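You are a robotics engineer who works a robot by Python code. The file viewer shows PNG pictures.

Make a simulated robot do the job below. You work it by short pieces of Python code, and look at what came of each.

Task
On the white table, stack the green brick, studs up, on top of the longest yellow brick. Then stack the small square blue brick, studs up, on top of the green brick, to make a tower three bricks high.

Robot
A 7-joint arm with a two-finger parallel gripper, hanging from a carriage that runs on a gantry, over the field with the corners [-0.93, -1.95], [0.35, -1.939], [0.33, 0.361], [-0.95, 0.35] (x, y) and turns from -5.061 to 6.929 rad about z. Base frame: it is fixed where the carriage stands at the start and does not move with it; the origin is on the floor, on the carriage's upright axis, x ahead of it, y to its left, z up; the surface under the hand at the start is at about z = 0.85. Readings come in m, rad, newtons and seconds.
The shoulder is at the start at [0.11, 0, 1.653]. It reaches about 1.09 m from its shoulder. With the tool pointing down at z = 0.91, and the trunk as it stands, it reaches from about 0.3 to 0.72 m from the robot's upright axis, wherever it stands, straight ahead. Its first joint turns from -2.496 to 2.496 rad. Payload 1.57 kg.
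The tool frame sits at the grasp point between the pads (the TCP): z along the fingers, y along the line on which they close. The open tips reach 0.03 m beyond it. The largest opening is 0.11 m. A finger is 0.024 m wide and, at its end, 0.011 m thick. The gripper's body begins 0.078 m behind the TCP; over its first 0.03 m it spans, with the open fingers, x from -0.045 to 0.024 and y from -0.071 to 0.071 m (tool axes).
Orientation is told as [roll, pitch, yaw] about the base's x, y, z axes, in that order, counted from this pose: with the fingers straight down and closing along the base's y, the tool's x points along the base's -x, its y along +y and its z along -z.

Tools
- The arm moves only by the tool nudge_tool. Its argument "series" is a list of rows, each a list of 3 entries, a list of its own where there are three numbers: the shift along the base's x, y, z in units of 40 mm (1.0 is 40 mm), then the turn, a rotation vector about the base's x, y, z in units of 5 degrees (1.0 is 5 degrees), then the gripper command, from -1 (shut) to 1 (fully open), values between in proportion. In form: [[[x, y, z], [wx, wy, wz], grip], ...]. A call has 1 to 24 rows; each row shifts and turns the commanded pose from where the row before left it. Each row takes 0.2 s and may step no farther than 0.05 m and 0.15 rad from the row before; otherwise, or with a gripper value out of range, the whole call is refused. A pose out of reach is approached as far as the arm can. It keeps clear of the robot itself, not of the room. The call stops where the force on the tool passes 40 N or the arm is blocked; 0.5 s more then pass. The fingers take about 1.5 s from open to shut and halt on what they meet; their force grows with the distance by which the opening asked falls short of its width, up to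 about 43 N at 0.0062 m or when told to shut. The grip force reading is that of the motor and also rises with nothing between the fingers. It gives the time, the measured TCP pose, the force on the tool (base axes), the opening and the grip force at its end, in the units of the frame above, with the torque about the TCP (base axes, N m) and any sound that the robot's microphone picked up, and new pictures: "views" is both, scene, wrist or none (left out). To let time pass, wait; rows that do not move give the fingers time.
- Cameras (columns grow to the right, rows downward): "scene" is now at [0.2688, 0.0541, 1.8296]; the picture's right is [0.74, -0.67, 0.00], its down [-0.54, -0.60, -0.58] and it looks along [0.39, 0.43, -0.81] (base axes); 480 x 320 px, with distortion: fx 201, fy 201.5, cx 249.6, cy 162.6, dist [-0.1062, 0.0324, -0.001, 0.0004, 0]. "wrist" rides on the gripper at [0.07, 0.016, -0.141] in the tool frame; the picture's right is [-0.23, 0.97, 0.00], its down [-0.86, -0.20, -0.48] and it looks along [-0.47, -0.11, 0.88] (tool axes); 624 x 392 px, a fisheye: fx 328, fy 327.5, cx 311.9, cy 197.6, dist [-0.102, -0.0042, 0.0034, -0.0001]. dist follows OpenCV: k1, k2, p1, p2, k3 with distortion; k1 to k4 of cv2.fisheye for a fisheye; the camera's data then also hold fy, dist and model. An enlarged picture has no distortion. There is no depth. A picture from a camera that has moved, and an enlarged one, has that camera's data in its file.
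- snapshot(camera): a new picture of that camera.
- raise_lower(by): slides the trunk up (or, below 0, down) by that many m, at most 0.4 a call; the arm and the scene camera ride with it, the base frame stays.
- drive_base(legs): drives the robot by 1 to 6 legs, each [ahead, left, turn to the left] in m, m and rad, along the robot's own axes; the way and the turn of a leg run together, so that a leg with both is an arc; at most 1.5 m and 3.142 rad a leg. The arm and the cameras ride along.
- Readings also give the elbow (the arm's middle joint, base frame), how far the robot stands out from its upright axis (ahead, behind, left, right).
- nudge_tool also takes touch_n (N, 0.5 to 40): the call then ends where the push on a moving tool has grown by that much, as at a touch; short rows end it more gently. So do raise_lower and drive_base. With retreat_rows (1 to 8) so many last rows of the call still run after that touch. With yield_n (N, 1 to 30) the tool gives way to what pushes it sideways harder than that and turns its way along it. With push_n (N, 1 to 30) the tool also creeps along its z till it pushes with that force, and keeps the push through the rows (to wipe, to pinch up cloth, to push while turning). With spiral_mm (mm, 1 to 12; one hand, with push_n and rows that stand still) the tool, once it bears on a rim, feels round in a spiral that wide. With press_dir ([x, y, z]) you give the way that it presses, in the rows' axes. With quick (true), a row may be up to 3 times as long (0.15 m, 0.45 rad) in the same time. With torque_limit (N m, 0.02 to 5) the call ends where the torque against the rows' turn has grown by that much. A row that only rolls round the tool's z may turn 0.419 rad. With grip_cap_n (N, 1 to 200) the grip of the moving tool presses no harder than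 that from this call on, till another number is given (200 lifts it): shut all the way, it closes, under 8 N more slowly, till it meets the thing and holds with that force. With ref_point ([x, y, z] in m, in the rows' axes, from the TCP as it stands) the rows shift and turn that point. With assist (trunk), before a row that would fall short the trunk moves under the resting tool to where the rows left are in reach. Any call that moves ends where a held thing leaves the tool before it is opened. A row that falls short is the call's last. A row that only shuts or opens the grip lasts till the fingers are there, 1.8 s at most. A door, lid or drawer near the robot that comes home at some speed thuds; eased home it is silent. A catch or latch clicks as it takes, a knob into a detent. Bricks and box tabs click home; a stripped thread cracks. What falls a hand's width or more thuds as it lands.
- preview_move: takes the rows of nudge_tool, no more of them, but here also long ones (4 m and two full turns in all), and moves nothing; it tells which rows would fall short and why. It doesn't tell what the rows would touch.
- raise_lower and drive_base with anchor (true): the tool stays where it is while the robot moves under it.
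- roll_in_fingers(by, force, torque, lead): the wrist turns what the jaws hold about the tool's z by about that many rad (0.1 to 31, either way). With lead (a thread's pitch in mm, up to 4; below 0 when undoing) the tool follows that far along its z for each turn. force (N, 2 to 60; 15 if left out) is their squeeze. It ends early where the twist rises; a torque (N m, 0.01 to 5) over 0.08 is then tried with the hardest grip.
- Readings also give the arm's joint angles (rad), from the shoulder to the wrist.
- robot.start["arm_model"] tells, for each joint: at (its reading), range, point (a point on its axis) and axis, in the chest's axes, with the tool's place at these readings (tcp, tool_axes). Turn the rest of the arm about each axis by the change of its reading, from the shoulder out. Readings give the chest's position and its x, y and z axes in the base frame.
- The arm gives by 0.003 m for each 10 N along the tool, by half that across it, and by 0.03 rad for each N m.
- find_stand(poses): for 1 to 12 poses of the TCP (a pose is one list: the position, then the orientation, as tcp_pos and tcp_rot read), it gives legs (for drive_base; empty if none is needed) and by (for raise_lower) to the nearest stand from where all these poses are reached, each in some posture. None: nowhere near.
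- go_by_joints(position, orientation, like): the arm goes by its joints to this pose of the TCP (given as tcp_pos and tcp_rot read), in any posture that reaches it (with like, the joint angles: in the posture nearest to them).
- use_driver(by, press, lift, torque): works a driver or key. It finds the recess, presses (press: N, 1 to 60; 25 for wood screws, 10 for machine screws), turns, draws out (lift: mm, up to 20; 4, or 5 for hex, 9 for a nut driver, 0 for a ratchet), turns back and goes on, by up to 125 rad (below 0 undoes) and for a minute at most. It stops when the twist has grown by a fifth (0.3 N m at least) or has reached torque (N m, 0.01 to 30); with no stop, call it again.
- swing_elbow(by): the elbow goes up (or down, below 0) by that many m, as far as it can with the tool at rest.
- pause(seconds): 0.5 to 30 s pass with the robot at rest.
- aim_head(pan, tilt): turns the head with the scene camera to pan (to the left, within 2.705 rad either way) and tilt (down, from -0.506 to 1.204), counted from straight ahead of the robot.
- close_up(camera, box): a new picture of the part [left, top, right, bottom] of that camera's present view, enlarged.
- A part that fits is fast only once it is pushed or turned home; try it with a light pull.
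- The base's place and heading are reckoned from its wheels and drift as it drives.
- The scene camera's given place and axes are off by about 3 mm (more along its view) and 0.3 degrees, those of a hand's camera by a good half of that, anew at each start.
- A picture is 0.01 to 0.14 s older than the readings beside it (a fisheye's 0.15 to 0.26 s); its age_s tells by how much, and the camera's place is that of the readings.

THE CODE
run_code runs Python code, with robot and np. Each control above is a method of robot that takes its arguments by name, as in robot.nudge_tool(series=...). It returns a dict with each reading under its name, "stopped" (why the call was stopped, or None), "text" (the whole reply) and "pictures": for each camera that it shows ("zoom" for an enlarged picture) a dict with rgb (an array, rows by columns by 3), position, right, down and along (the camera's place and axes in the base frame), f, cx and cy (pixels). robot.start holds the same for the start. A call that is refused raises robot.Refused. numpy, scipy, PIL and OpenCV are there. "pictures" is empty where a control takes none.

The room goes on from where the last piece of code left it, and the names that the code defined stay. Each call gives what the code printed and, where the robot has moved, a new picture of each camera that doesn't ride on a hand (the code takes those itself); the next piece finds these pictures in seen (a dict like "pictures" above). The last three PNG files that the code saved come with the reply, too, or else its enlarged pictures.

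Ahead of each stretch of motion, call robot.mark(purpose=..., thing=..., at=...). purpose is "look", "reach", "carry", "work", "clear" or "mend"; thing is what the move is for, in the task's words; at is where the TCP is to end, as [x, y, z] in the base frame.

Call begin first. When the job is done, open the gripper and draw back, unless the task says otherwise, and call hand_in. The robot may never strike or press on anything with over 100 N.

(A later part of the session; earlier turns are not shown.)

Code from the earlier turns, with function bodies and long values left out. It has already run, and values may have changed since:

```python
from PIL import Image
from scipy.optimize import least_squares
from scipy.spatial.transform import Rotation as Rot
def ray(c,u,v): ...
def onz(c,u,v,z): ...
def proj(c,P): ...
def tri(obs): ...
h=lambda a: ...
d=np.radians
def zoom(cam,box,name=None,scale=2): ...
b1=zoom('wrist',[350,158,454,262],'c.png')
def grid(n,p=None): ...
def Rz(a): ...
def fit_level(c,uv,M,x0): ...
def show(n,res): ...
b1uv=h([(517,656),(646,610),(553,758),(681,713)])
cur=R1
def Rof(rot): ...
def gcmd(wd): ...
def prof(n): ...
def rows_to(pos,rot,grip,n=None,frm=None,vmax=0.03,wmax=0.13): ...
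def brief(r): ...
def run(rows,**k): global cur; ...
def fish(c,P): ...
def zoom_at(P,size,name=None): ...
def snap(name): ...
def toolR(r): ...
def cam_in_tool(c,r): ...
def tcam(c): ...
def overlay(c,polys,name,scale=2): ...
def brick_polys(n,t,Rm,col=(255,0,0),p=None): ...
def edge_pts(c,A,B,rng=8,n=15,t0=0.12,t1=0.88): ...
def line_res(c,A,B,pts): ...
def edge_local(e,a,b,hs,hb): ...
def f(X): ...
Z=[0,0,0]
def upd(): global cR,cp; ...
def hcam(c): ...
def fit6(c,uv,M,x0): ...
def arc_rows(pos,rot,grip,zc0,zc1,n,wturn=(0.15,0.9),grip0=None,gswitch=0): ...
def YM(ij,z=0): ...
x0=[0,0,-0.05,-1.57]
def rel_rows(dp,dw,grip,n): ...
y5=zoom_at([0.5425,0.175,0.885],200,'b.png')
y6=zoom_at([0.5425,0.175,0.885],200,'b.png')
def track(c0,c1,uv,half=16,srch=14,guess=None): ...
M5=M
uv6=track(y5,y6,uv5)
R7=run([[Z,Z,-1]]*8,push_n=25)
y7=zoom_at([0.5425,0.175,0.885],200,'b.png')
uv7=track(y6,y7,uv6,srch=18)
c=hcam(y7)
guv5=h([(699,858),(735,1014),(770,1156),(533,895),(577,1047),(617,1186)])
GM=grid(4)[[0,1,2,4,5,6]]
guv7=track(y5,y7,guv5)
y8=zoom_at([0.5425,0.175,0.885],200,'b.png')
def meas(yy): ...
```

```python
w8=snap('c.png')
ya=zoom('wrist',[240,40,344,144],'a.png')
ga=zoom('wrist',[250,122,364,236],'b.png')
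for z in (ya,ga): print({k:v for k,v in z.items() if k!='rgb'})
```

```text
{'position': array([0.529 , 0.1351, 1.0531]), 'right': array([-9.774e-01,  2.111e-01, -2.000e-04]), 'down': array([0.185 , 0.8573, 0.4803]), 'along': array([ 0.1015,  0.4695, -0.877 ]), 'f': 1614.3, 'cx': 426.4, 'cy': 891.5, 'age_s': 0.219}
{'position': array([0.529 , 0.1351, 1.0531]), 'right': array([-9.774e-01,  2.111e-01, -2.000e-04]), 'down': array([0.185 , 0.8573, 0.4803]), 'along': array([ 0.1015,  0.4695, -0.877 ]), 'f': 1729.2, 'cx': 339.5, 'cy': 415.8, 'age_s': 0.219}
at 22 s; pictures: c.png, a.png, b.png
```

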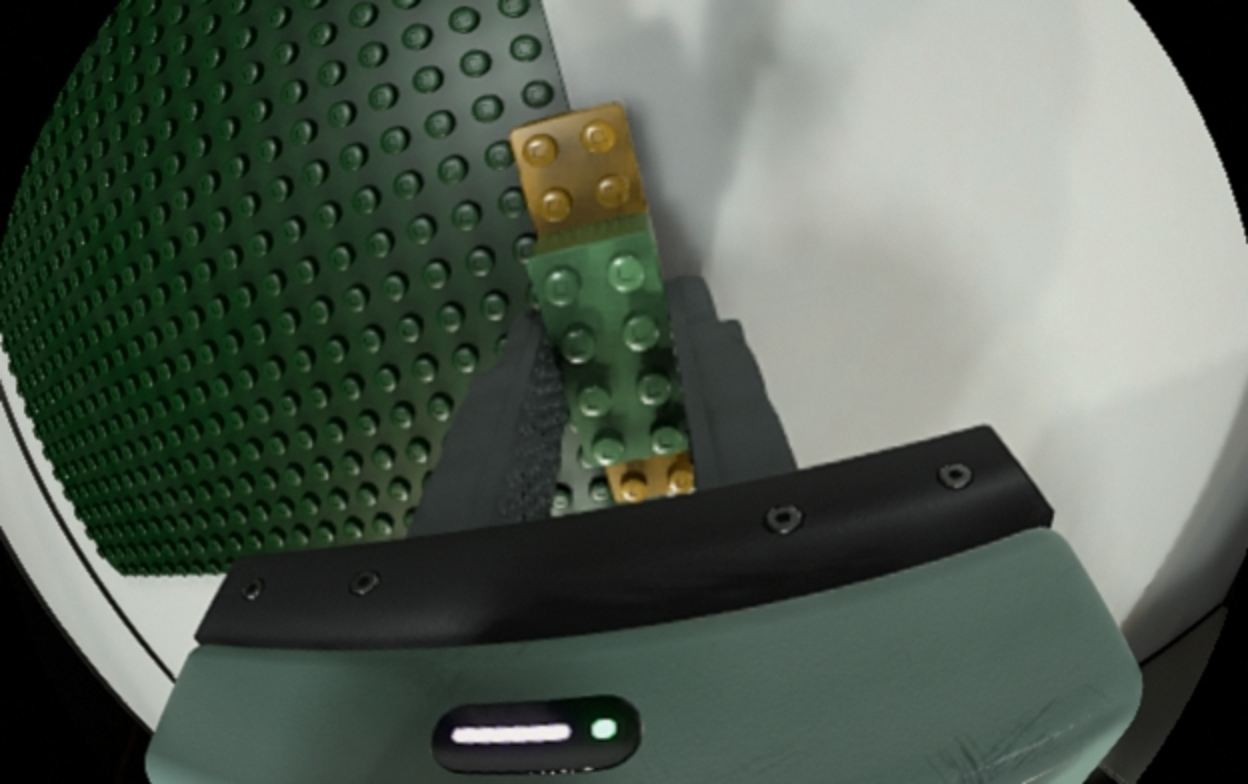

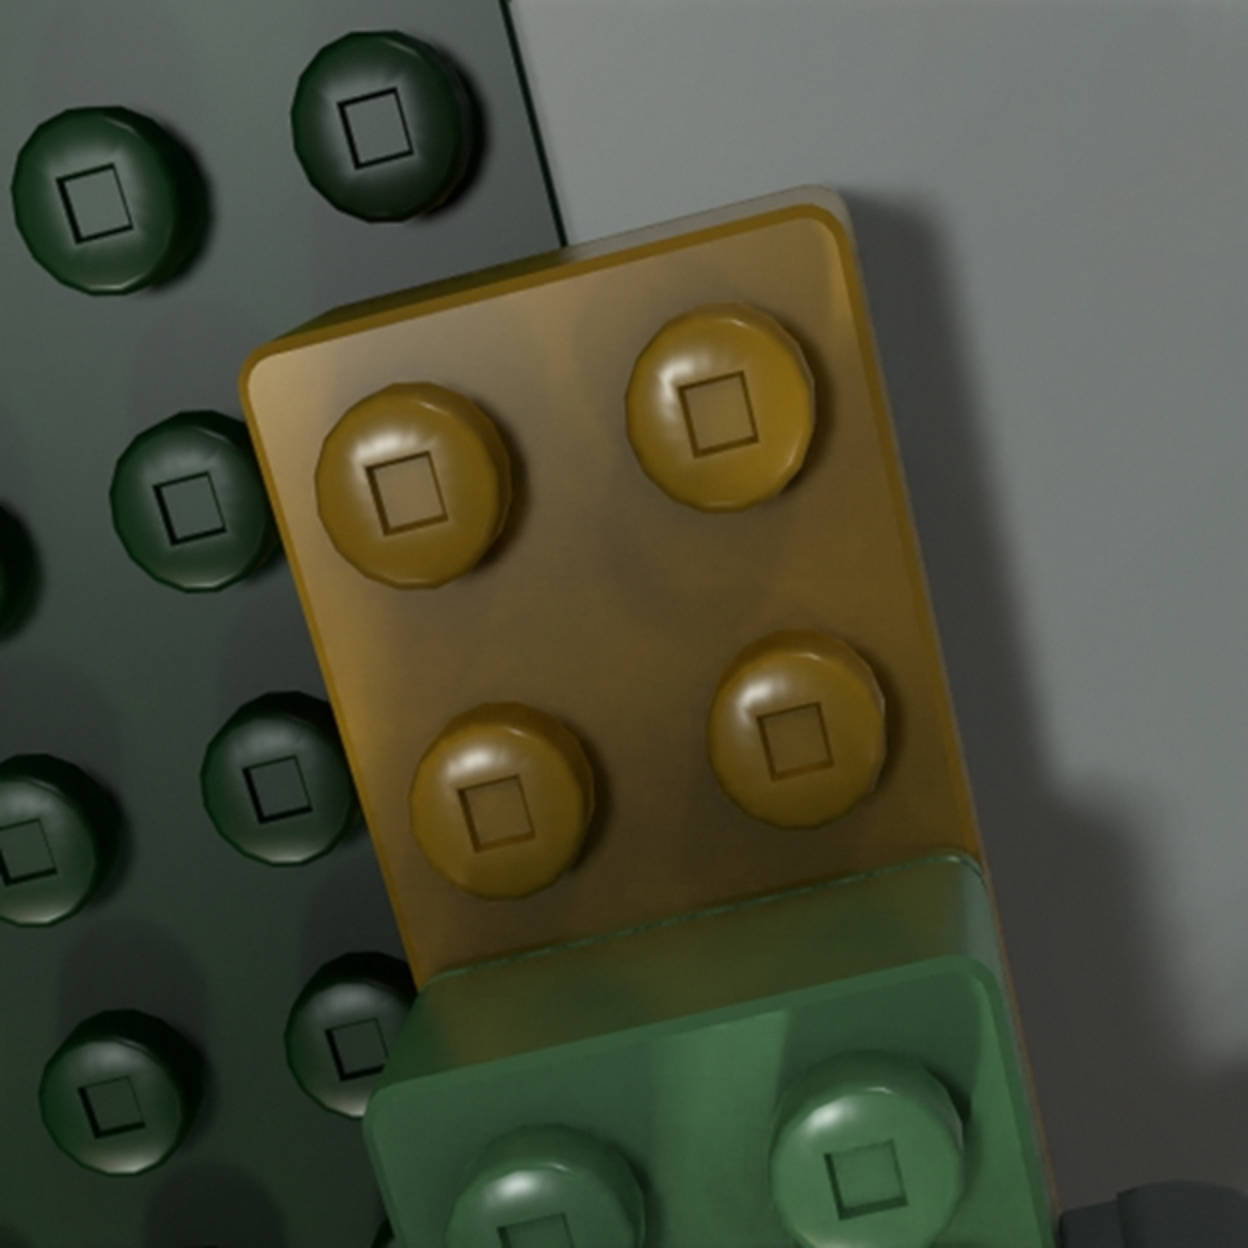

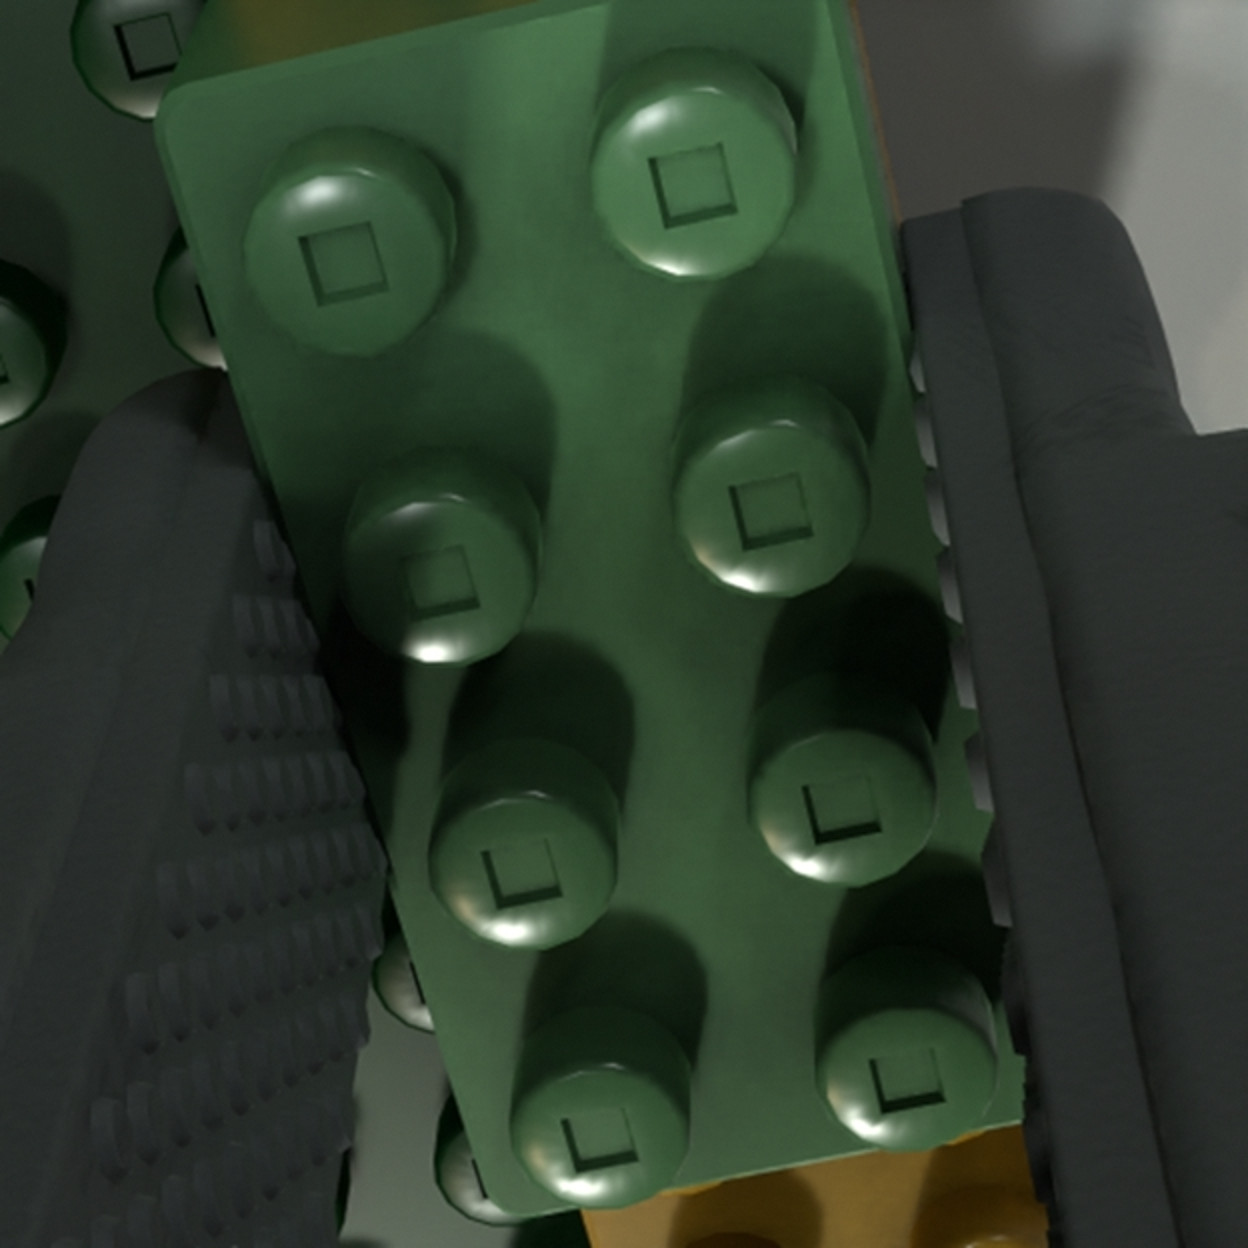

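```python
fa=zoom('wrist',[274,180,378,284],'a.png')
```

```text
at 22 s; pictures: a.png
```

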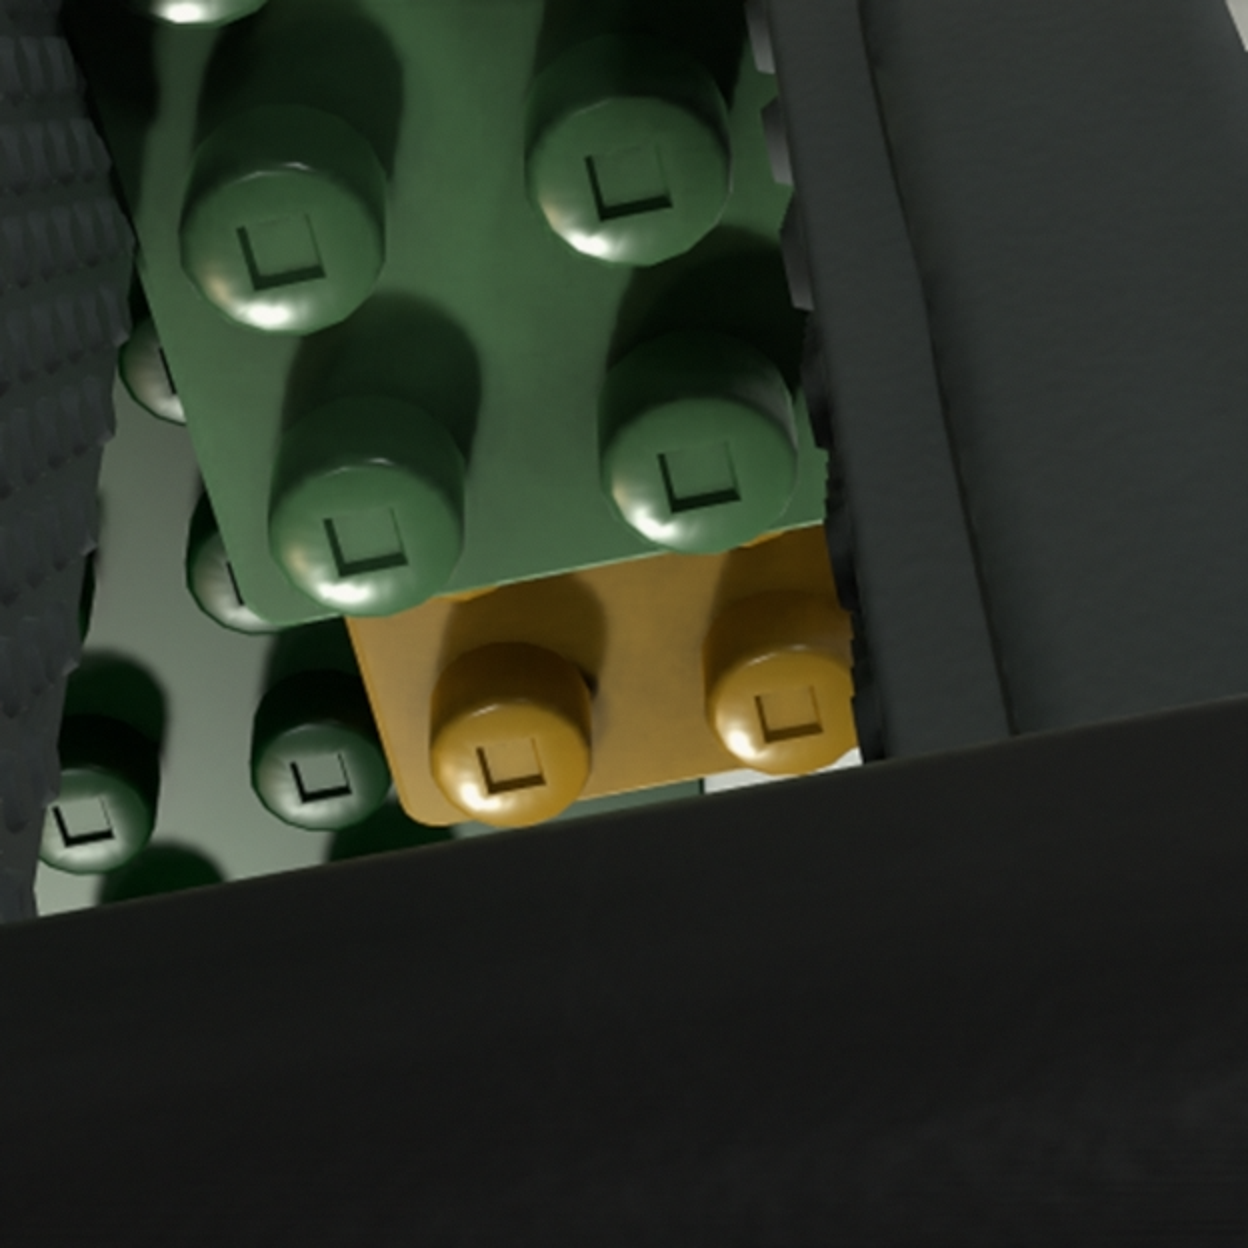

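```python
def R6d(x): return Rot.from_rotvec([x[4],x[5],0]).as_matrix()@Rz(x[3])
def fitm(obs,x0,lev=False,name=''):
    def f(x):
        if lev: x=np.r_[x,0,0]
        return np.concatenate([(proj(c,M@R6d(x).T+x[:3])-uv).ravel() for c,uv,M in obs])
    s=least_squares(f,list(x0[:4])+([] if lev else [0,0]),x_scale=1e-3)
    print(name,(s.x[:3]*1000).round(2).tolist(),np.degrees(s.x[3:]).round(2).tolist(),'rms %.2f'%np.sqrt(np.mean(s.fun**2)))
    return s.x
oy=[(hcam(ya),h([(718.5,414),(795,741),(406.5,493),(497,813.5)]),YM([(0,0),(0,1),(1,0),(1,1)])),(hcam(fa),h([(789,714),(511.5,765)]),YM([(0,7),(1,7)]))]
og=[(hcam(ga),h([(693,185.5),(771,511.5),(842,810),(907.5,1079.5),(343.5,264),(438,582),(522.5,873),(599,1139.5)]),grid(4))]
op=[(hcam(ya),h([(375.5,128.5),(95,203.5),(190,509),(278,789.5),(112,1107)]),YM([(1,-1),(2,-1),(2,0),(2,1),(3,2)])),(hcam(fa),h([(321,776),(83,821)]),YM([(2,8),(3,8)])),(hcam(y7),uv7[4:],M5[4:]*[1,1,0])]
for lev in (True,False):
    for nm,o in (('plate',op),('yellow',oy),('green',og)): fitm(o,x0,lev,nm)
# green bottom edge: height if on green's end face
xg=fitm(og,x0)
for uvb in h([(520,957),(700,909),(880,864)]):
    c=hcam(ya);dd=R6d(xg).T@ray(c,*uvb);o=R6d(xg).T@(c['position']-xg[:3])
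    print((o+dd*(-0.03165-o[1])/dd[1])*1000)
```

```text
plate [-0.01, -2.25, -54.08] [-89.96] rms 0.31
yellow [-0.05, -2.33, -29.83] [-89.96] rms 0.21
green [-0.1, -2.43, -6.1] [-90.05] rms 0.34
plate [-0.01, -2.24, -53.81] [-89.97, 0.38, 0.05] rms 0.30
yellow [-0.03, -2.34, -29.95] [-89.95, 0.47, -0.1] rms 0.10
green [-0.09, -2.44, -6.12] [-90.02, 0.43, -0.05] rms 0.28
 [-0.09, -2.44, -6.12] [-90.02, 0.43, -0.05] rms 0.28
[  9.4114742  -31.65       -26.64329316]
[ -0.49948884 -31.65       -27.98394898]
[-10.4145165 -31.65      -28.6232805]
at 22 s; pictures: none, as the robot has not moved
```

```python
HB=0.02385;HS=0.0052
robot.mark(purpose='work',thing='green brick',at=[0.543,0.204,0.914])
f0=cur['force'][2]
R9=run(rel_rows([0,0,0.009],Z,-1,3))
print((f0-cur['force'][2])/9,'N/mm')
```

```text
clock: 22.3
tcp_pos: [0.5431, 0.204, 0.9135]
tcp_rot: [-0.001, 0.003, 1.588]
force: [-0.1, 0.3, 6.6]
ft_torque: [-0.04, 0.03, -0.02]
grip_width: 0.031
grip_force: 42.8
joint angles: [0.684, -0.03, -0.466, 0.501, -0.946, -0.579, -2.623]
joints allow a turn about the tool's z of: [5.76, -1.571]
2.933333333333333 N/mm
at 22 s; pictures: scene
```

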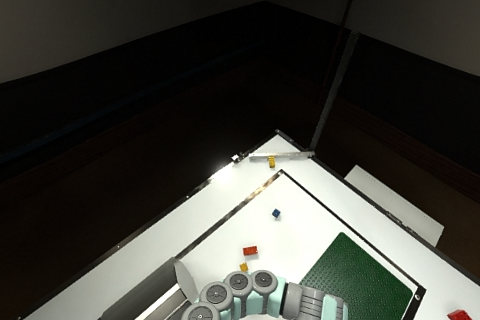

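```python
R10=run(rel_rows([0,0,0.0034],Z,-1,2)+[[Z,Z,-1]]*3)
fb=zoom('wrist',[274,180,378,284],'a.png')
u0=h([(789,714),(511.5,765),(321,776),(700,477),(366,540)])
print(track(fa,fb,u0,half=24)-u0)
```

```text
clock: 23.4
tcp_pos: [0.5415, 0.2063, 0.914]
tcp_rot: [-0.001, 0.003, 1.588]
force: [1.0, -0.4, -1.9]
mean force: [0.37, -0.59, -0.71]
ft_torque: [0.0, 0.0, 0.0]
grip_width: 0.031
grip_force: 42.9
joint angles: [0.681, -0.03, -0.466, 0.503, -0.944, -0.581, -2.623]
joints allow a turn about the tool's z of: [5.76, -0.698]
[[-0.71401048  0.21905117]
 [-0.73923993  0.12395849]
 [-0.99125942  0.06299314]
 [-0.1093661   0.07837454]
 [-0.09855776  0.0768218 ]]
at 23 s; pictures: scene, a.png
```

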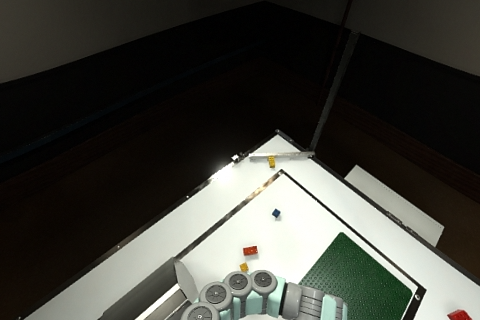

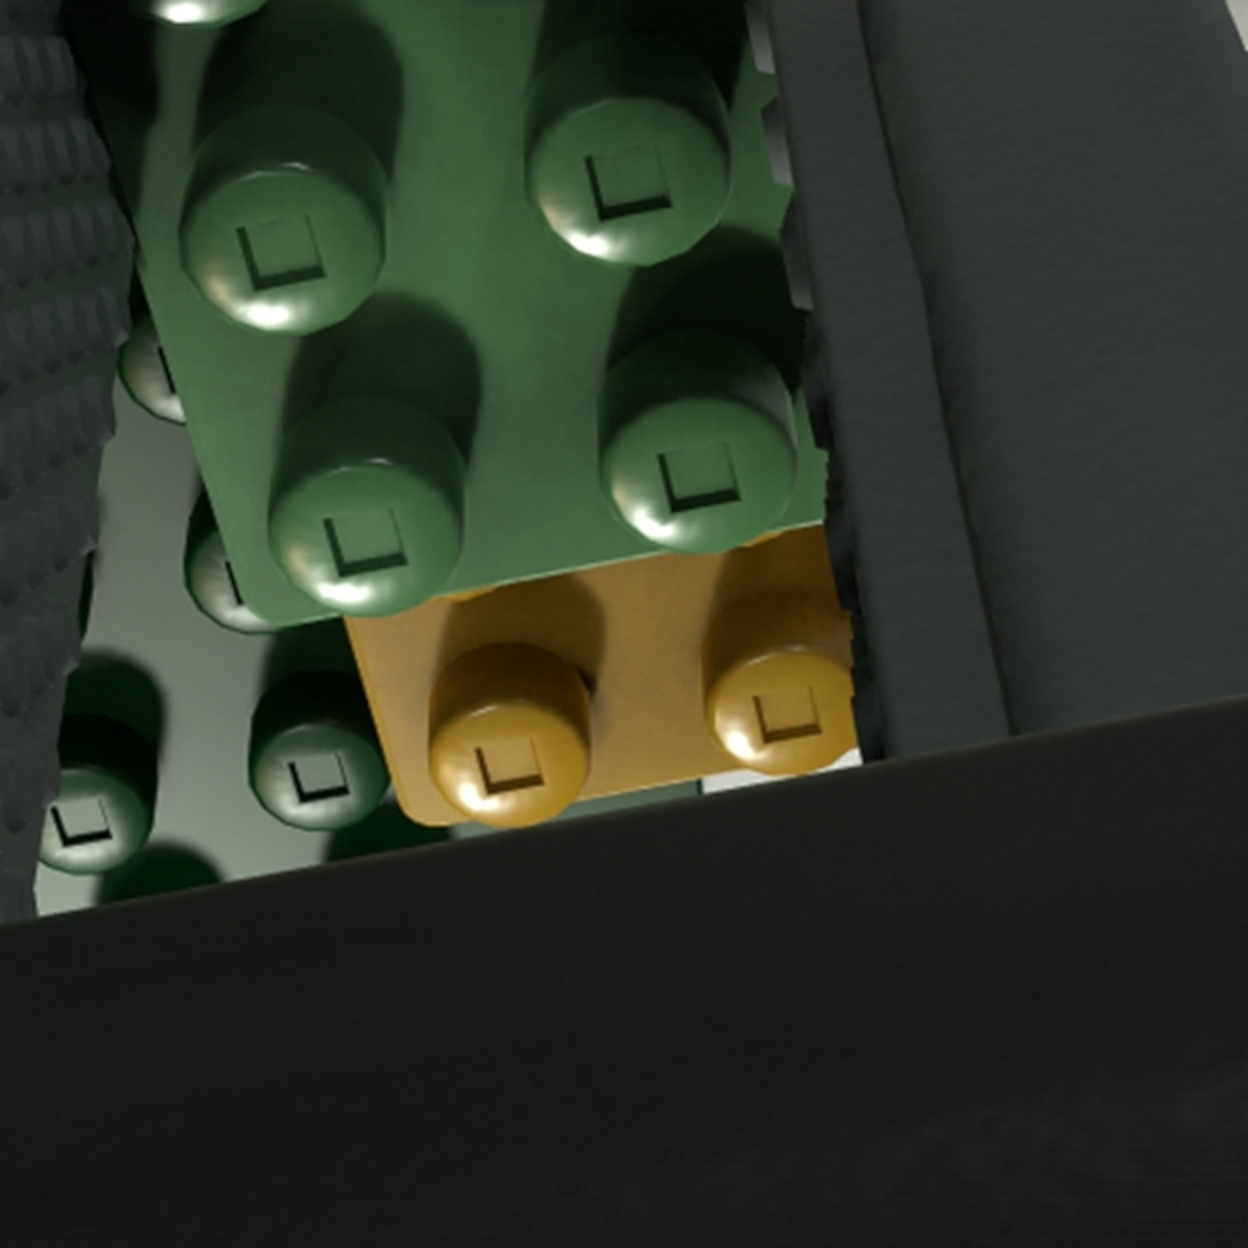

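```python
R11=run(rel_rows([0,0,0.0012],Z,-1,1)+[[Z,Z,-1]]*3)
fb=zoom('wrist',[274,180,378,284])
print(track(fa,fb,u0,half=24)-u0)
Image.fromarray(fb['rgb']).save('a.png')
```

```text
clock: 24.3
tcp_pos: [0.5396, 0.2071, 0.9143]
tcp_rot: [0.001, 0.002, 1.588]
force: [0.5, 0.4, -2.2]
mean force: [-0.19, 0.14, -1.75]
ft_torque: [-0.02, 0.02, -0.01]
grip_width: 0.031
grip_force: 43.5
joint angles: [0.675, -0.03, -0.464, 0.504, -0.948, -0.583, -2.623]
joints allow a turn about the tool's z of: [5.76, -0.698]
[[-0.66271517  0.19743398]
 [-0.67011467  0.06687993]
 [-0.44639131 -3.37180623]
 [-0.11694145  0.07221823]
 [-0.08326762  0.0671881 ]]
at 24 s; pictures: scene, a.png
```

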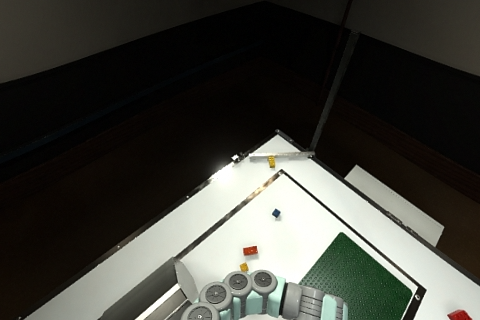

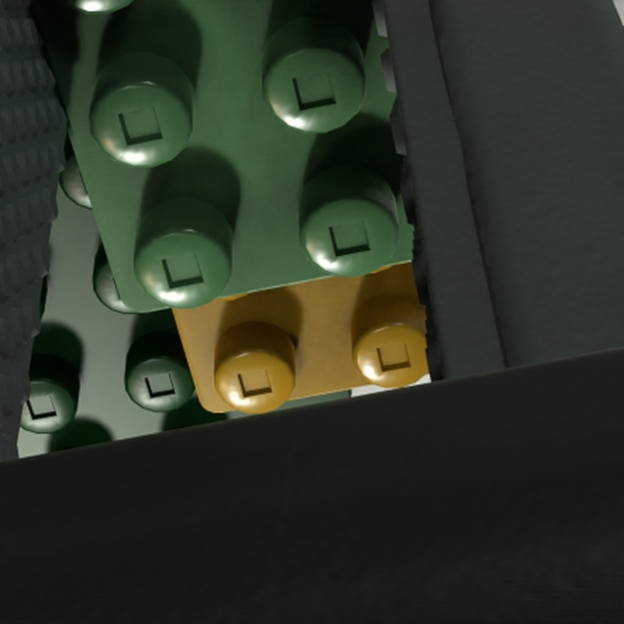

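```python
robot.mark(purpose='work',thing='green brick',at=[0.542,0.206,0.9134])
R12=run(rel_rows([0,0,-0.0046],Z,-1,2))
fb=zoom('wrist',[274,180,378,284])
print(track(fa,fb,u0,half=24)-u0)
show('b1',fit_level(b1,b1uv,grid(2),[0.74,0.59,0.888,0.18]))
zb2=zoom('scene',[252,197,300,229],'a.png')
```

```text
clock: 25.0
tcp_pos: [0.5416, 0.2067, 0.9139]
tcp_rot: [0.001, 0.002, 1.588]
force: [-1.5, 1.8, 8.4]
ft_torque: [0.01, 0.06, 0.0]
grip_width: 0.031
grip_force: 43.3
joint angles: [0.682, -0.03, -0.463, 0.503, -0.941, -0.583, -2.621]
joints allow a turn about the tool's z of: [5.76, -1.571]
[[-0.38050199  0.17724304]
 [-0.36865512  0.1790774 ]
 [-0.35482222 -3.21086098]
 [-0.07161621  0.0775049 ]
 [-0.05070254  0.07317147]]
b1 [0.7444 0.5885 0.8853] yaw 10.54 rms 0.16
at 25 s; pictures: scene, a.png
```

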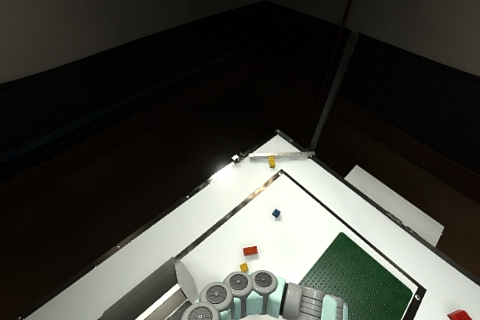

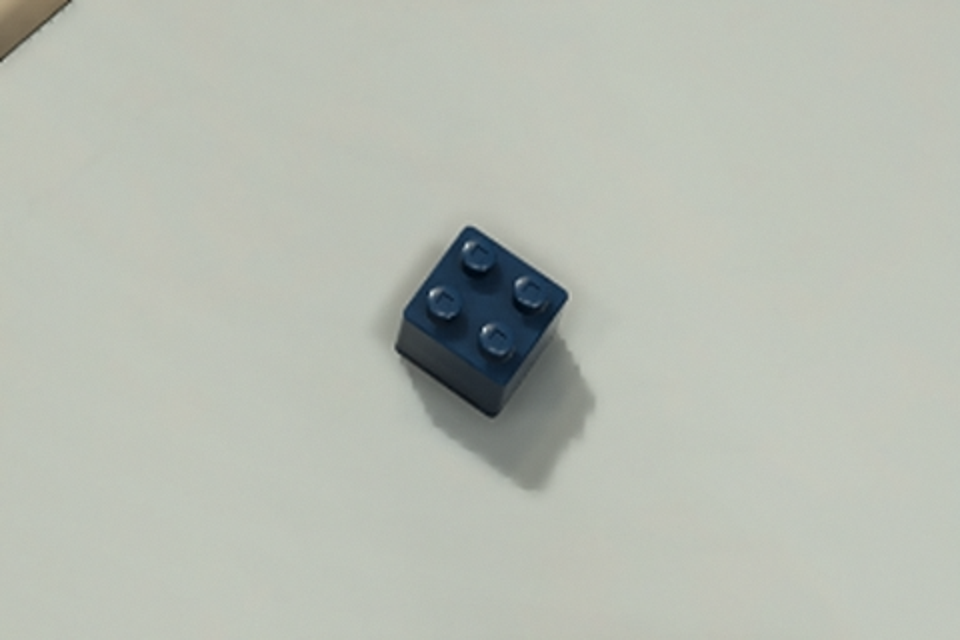

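```python
def chk():
    yb=zoom('wrist',[240,40,344,144],'a.png');fb=zoom('wrist',[274,180,378,284],'b.png');gb=zoom('wrist',[250,122,364,236])
    for nm,o,pp in (('plate',op[:2],((ya,yb),(fa,fb))),('yellow',oy,((ya,yb),(fa,fb))),('green',og,((ga,gb),))):
        o2=[(c,track(a,b,uv,half=24),M) for (c,uv,M),(a,b) in zip(o,pp)]
        print(np.concatenate([q[1]-p[1] for p,q in zip(o,o2)]).round(1).tolist())
        fitm(o,x0,False,nm+' was');fitm(o2,x0,False,nm+' now')
chk()
```

```text
[[1.6, -0.2], [2.1, -0.5], [1.7, -1.1], [1.3, -1.6], [1.3, -2.1], [-0.4, -3.2], [-0.0, -3.2]]
plate was [0.04, -2.27, -54.04] [-89.96, 0.15, 0.02] rms 0.10
plate now [0.05, -2.28, -54.91] [-90.0, 0.03, -0.08] rms 0.11
[[0.4, -0.3], [0.2, -0.3], [0.4, -0.4], [0.3, -0.4], [-0.4, 0.2], [-0.4, 0.2]]
yellow was [-0.03, -2.34, -29.95] [-89.95, 0.47, -0.1] rms 0.10
yellow now [-0.03, -2.34, -30.0] [-89.99, 0.43, -0.18] rms 0.11
[[-0.1, 0.1], [-0.1, 0.1], [-0.1, 0.1], [-0.1, 0.1], [-0.0, 0.0], [-0.1, 0.0], [-0.1, 0.1], [-0.0, 0.0]]
green was [-0.09, -2.44, -6.12] [-90.02, 0.43, -0.05] rms 0.28
green now [-0.09, -2.44, -6.12] [-90.02, 0.45, -0.05] rms 0.28
at 25 s; pictures: a.png, b.png
```

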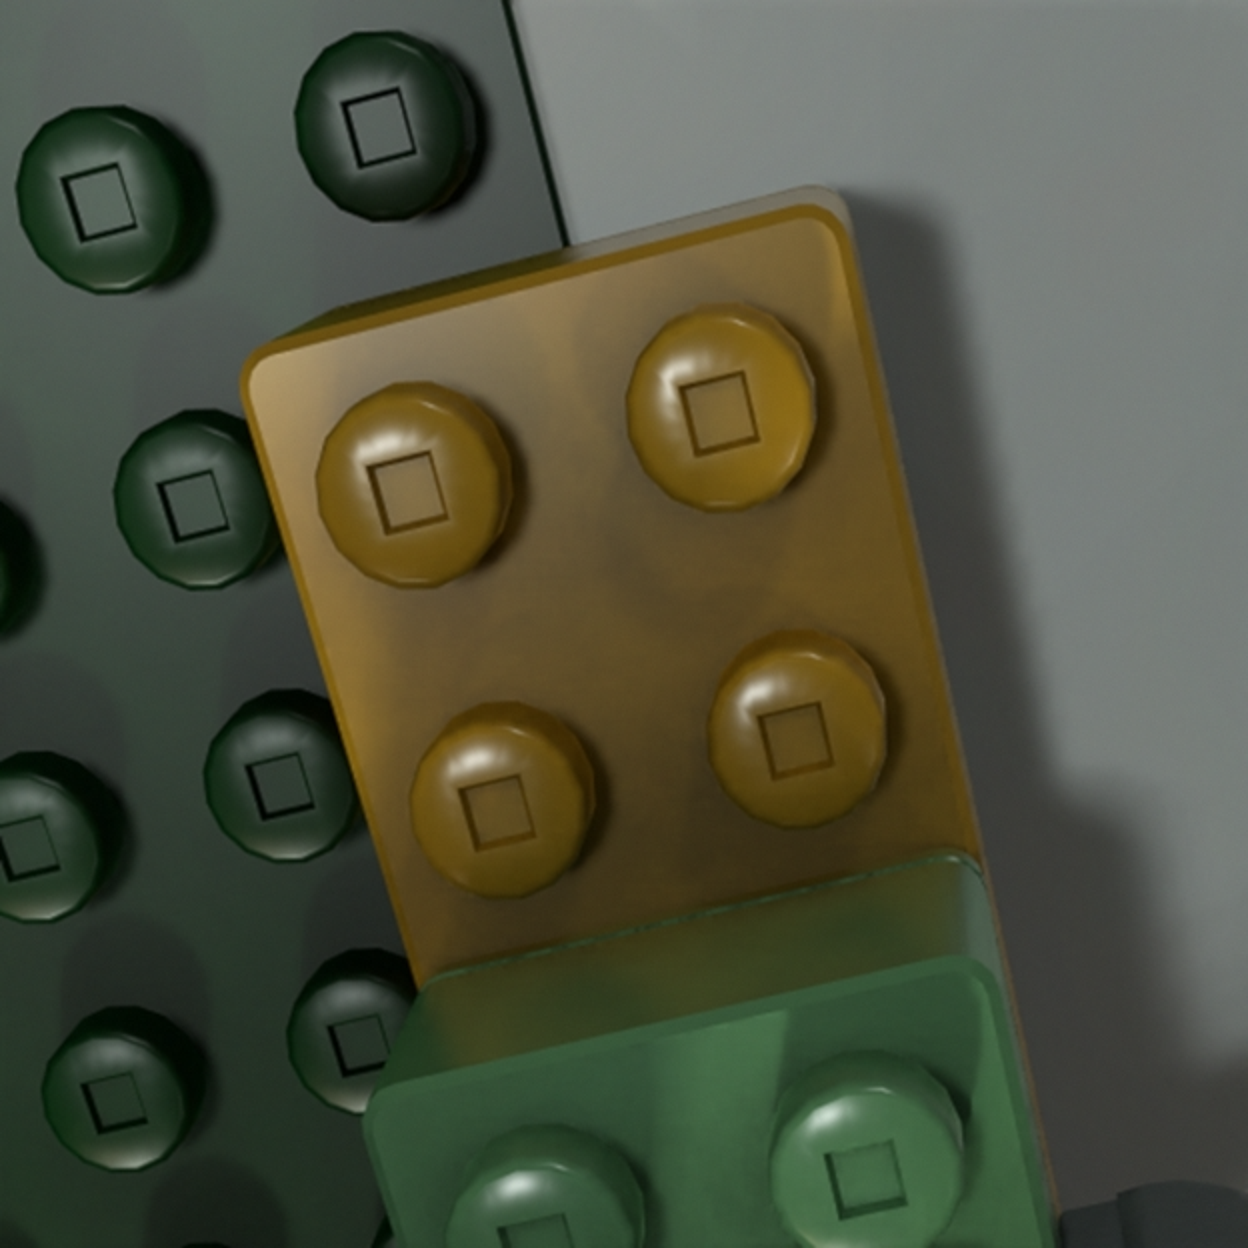

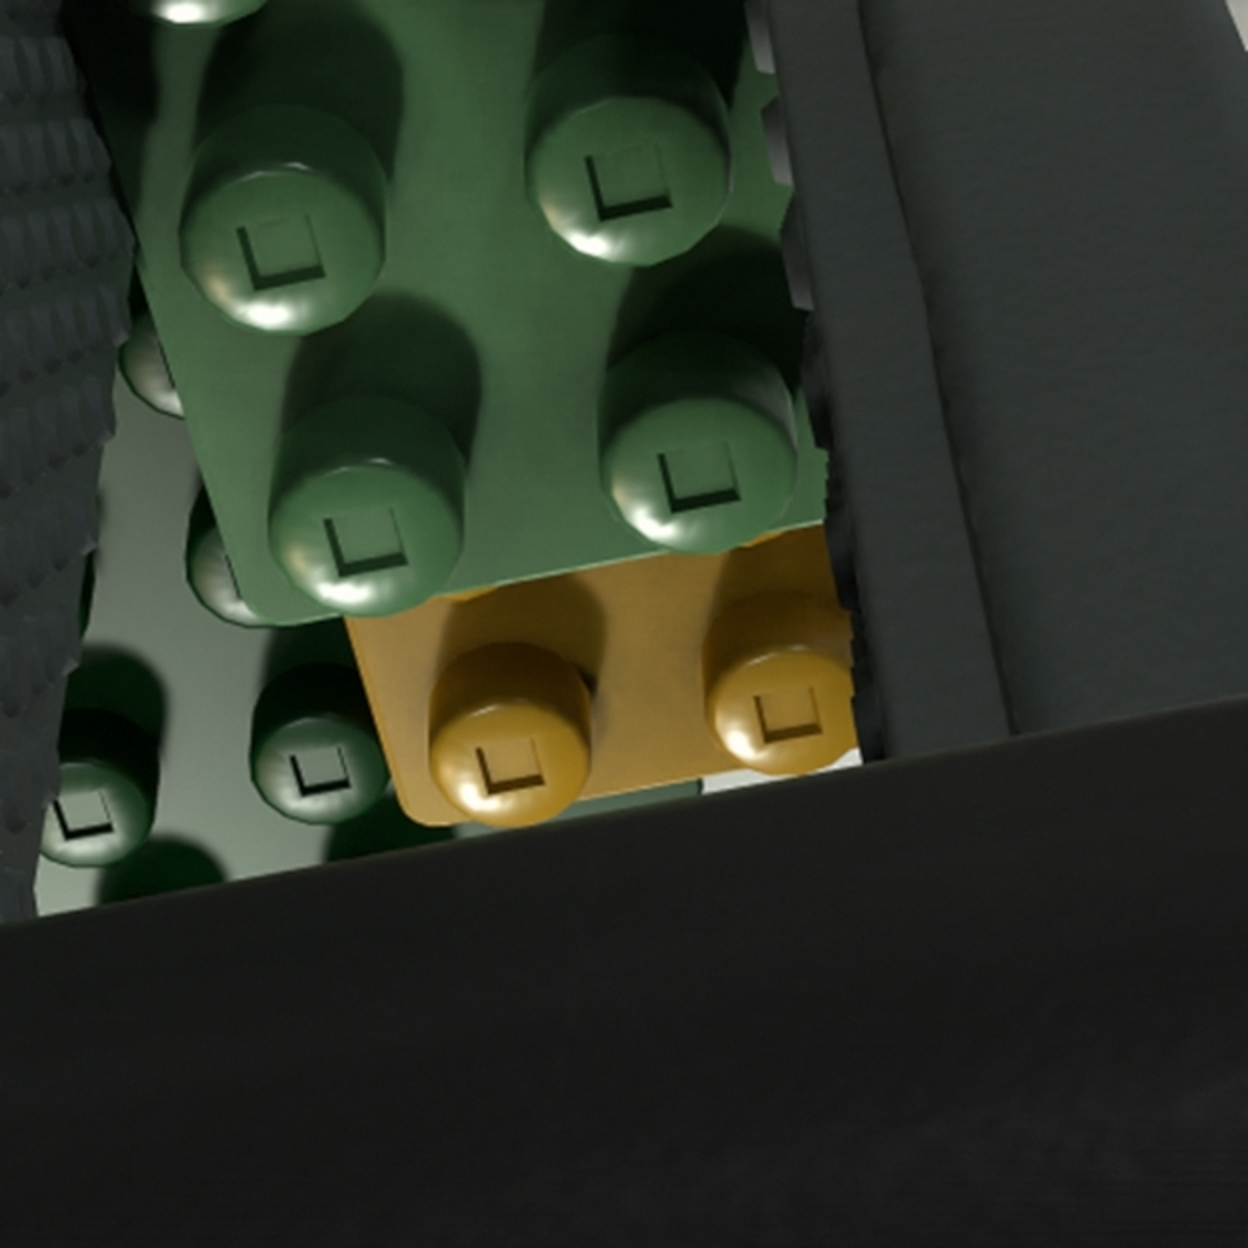

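```python
robot.mark(purpose='work',thing='green brick',at=[0.542,0.206,0.9132])
R13=run([[Z,Z,-1]]*6,push_n=26)
chk()
```

```text
clock: 26.4
tcp_pos: [0.5418, 0.2066, 0.9134]
tcp_rot: [0.001, 0.0, 1.588]
force: [-5.2, 2.8, 26.1]
mean force: [-4.86, 3.26, 23.11]
ft_torque: [0.06, 0.12, 0.0]
grip_width: 0.031
grip_force: 43.0
joint angles: [0.682, -0.03, -0.461, 0.503, -0.937, -0.583, -2.62]
joints allow a turn about the tool's z of: [5.76, -1.571]
[[0.1, -0.1], [-0.0, -0.1], [-0.1, -0.0], [-0.1, -0.0], [-0.3, 0.1], [-0.5, 0.2], [-0.4, 0.4]]
plate was [0.04, -2.27, -54.04] [-89.96, 0.15, 0.02] rms 0.10
plate now [0.04, -2.29, -54.06] [-89.98, -0.04, 0.02] rms 0.10
[[0.4, -0.1], [0.3, -0.1], [0.4, -0.1], [0.3, -0.1], [-0.0, -0.1], [0.0, -0.0]]
yellow was [-0.03, -2.34, -29.95] [-89.95, 0.47, -0.1] rms 0.10
yellow now [-0.03, -2.32, -29.97] [-89.97, 0.37, -0.11] rms 0.11
[[0.1, 0.0], [0.0, 0.0], [0.0, 0.1], [0.1, -0.0], [0.1, -0.0], [-0.0, 0.0], [0.0, 0.1], [0.1, -0.1]]
green was [-0.09, -2.44, -6.12] [-90.02, 0.43, -0.05] rms 0.28
green now [-0.1, -2.43, -6.09] [-90.02, 0.45, -0.02] rms 0.28
at 26 s; pictures: scene, a.png, b.png
```

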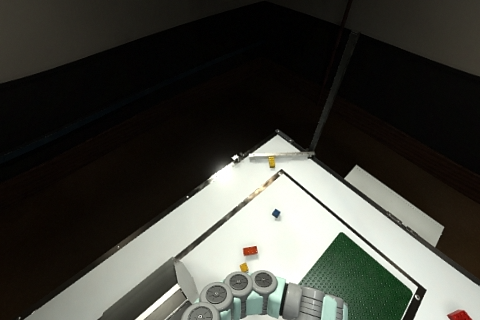

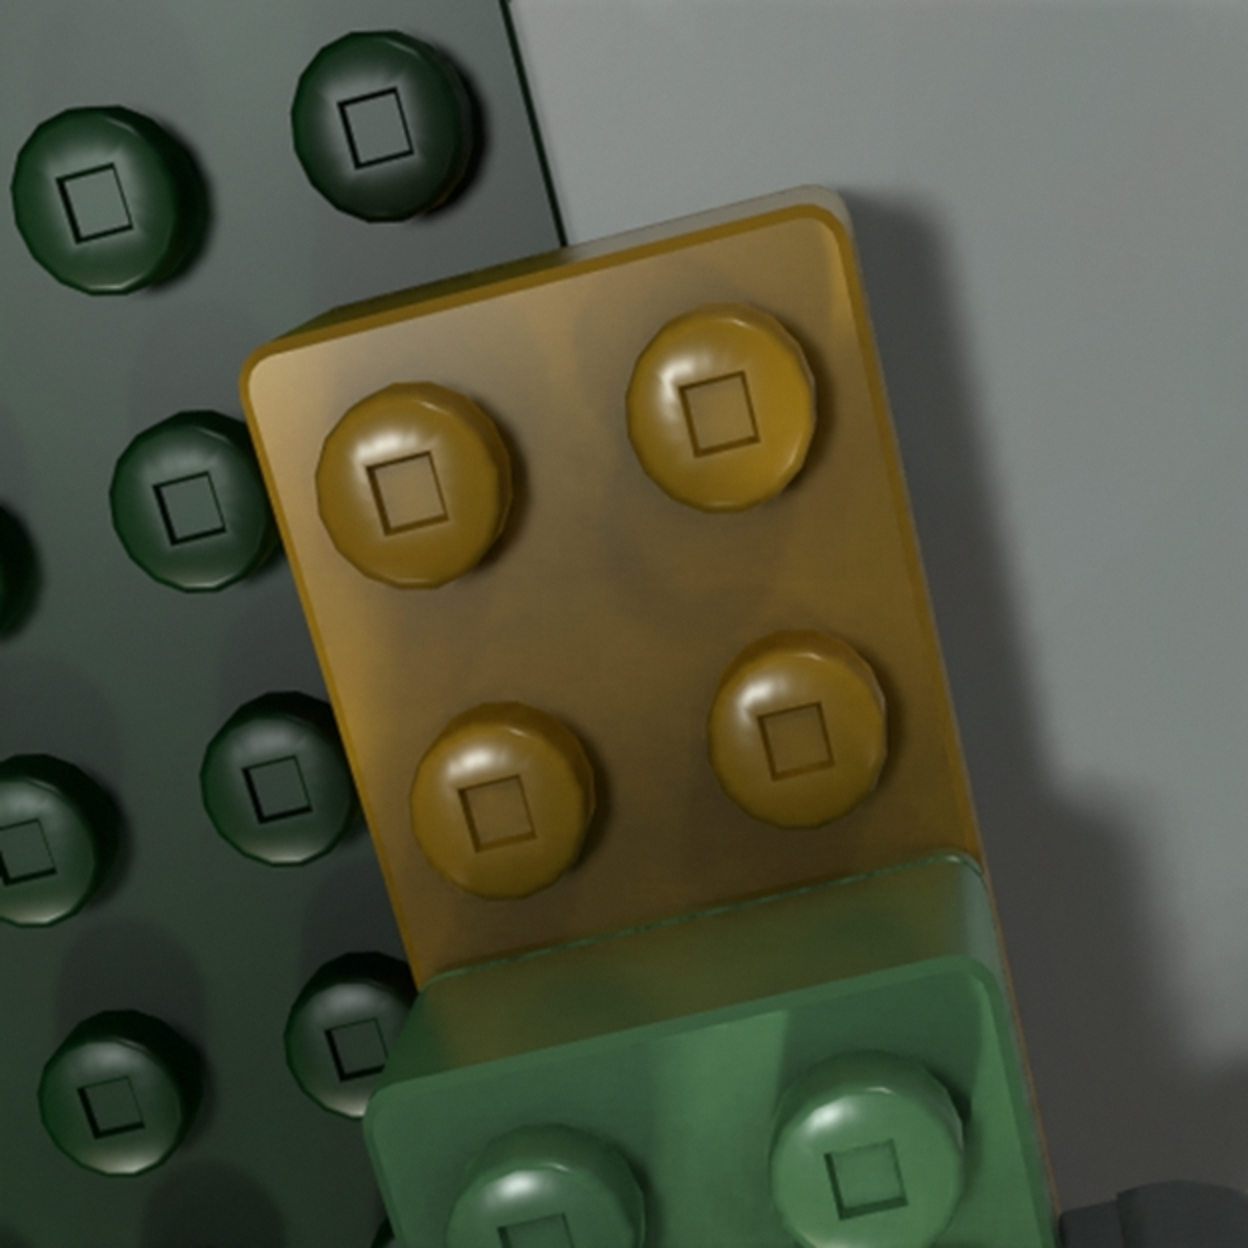

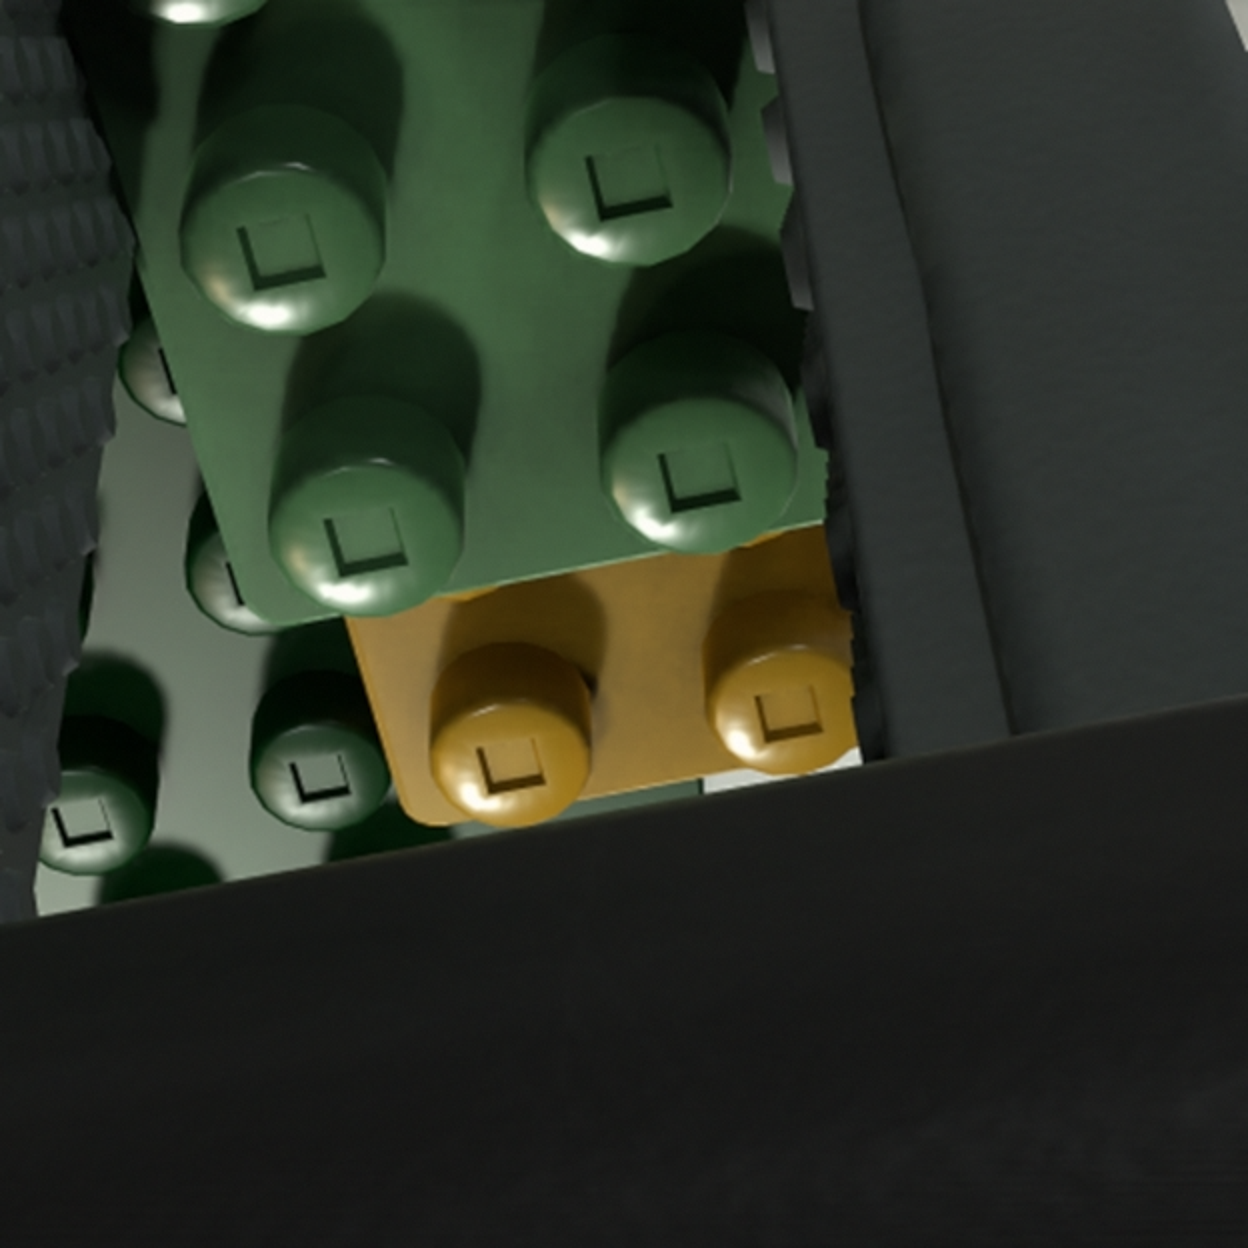

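```python
OP=gcmd(0.056)
robot.mark(purpose='clear',thing='green brick',at=[0.542,0.2066,0.914])
R14=run(rel_rows([0,0,0.008],Z,-1,2)+[[Z,Z,OP]])
tgt=[0.746,0.5925,0.935];rot=[0,0,d(100.5)]
rows,Q=arc_rows(tgt,rot,OP,0.995,0.965,17);print(Q.round(3))
pv=robot.preview_move(series=rows);print(pv['text'])
if pv['text'].startswith('every') and cur['grip_width']>0.05 and cur['stopped'] is None:
    robot.mark(purpose='reach',thing='small square blue brick',at=tgt)
    R15=run(rows)
    snap('a.png')
    b2=zoom_at([0.746,0.5925,0.88],110,'b.png')
```

```text
clock: 27.7
tcp_pos: [0.5416, 0.206, 0.912]
tcp_rot: [0.001, 0.002, 1.588]
force: [-0.4, 0.2, -0.4]
ft_torque: [0.0, 0.01, 0.02]
grip_width: 0.056
grip_force: 0.0
joint angles: [0.681, -0.03, -0.459, 0.501, -0.932, -0.583, -2.616]
joints allow a turn about the tool's z of: [5.76, -0.873]
[[0.542 0.206 0.912]
 [0.542 0.206 0.921]
 [0.542 0.207 0.938]
 [0.549 0.219 0.96 ]
 [0.564 0.248 0.973]
 [0.58  0.279 0.977]
 [0.596 0.31  0.979]
 [0.613 0.341 0.979]
 [0.629 0.372 0.978]
 [0.646 0.403 0.976]
 [0.662 0.434 0.974]
 [0.678 0.464 0.972]
 [0.695 0.495 0.969]
 [0.711 0.526 0.965]
 [0.727 0.557 0.96 ]
 [0.739 0.579 0.954]
 [0.745 0.592 0.944]
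 [0.746 0.592 0.935]]
every row is in reach
clock: 31.6
tcp_pos: [0.7465, 0.5918, 0.9363]
tcp_rot: [-0.005, -0.001, 1.749]
force: [-0.2, 0.2, -0.3]
ft_torque: [-0.04, 0.02, 0.02]
grip_width: 0.056
grip_force: 0.0
joint angles: [0.29, 0.258, -0.452, 0.108, -0.6, -0.487, -1.239]
joints allow a turn about the tool's z of: [4.363, -1.92]
at 32 s; pictures: scene, a.png, b.png
```

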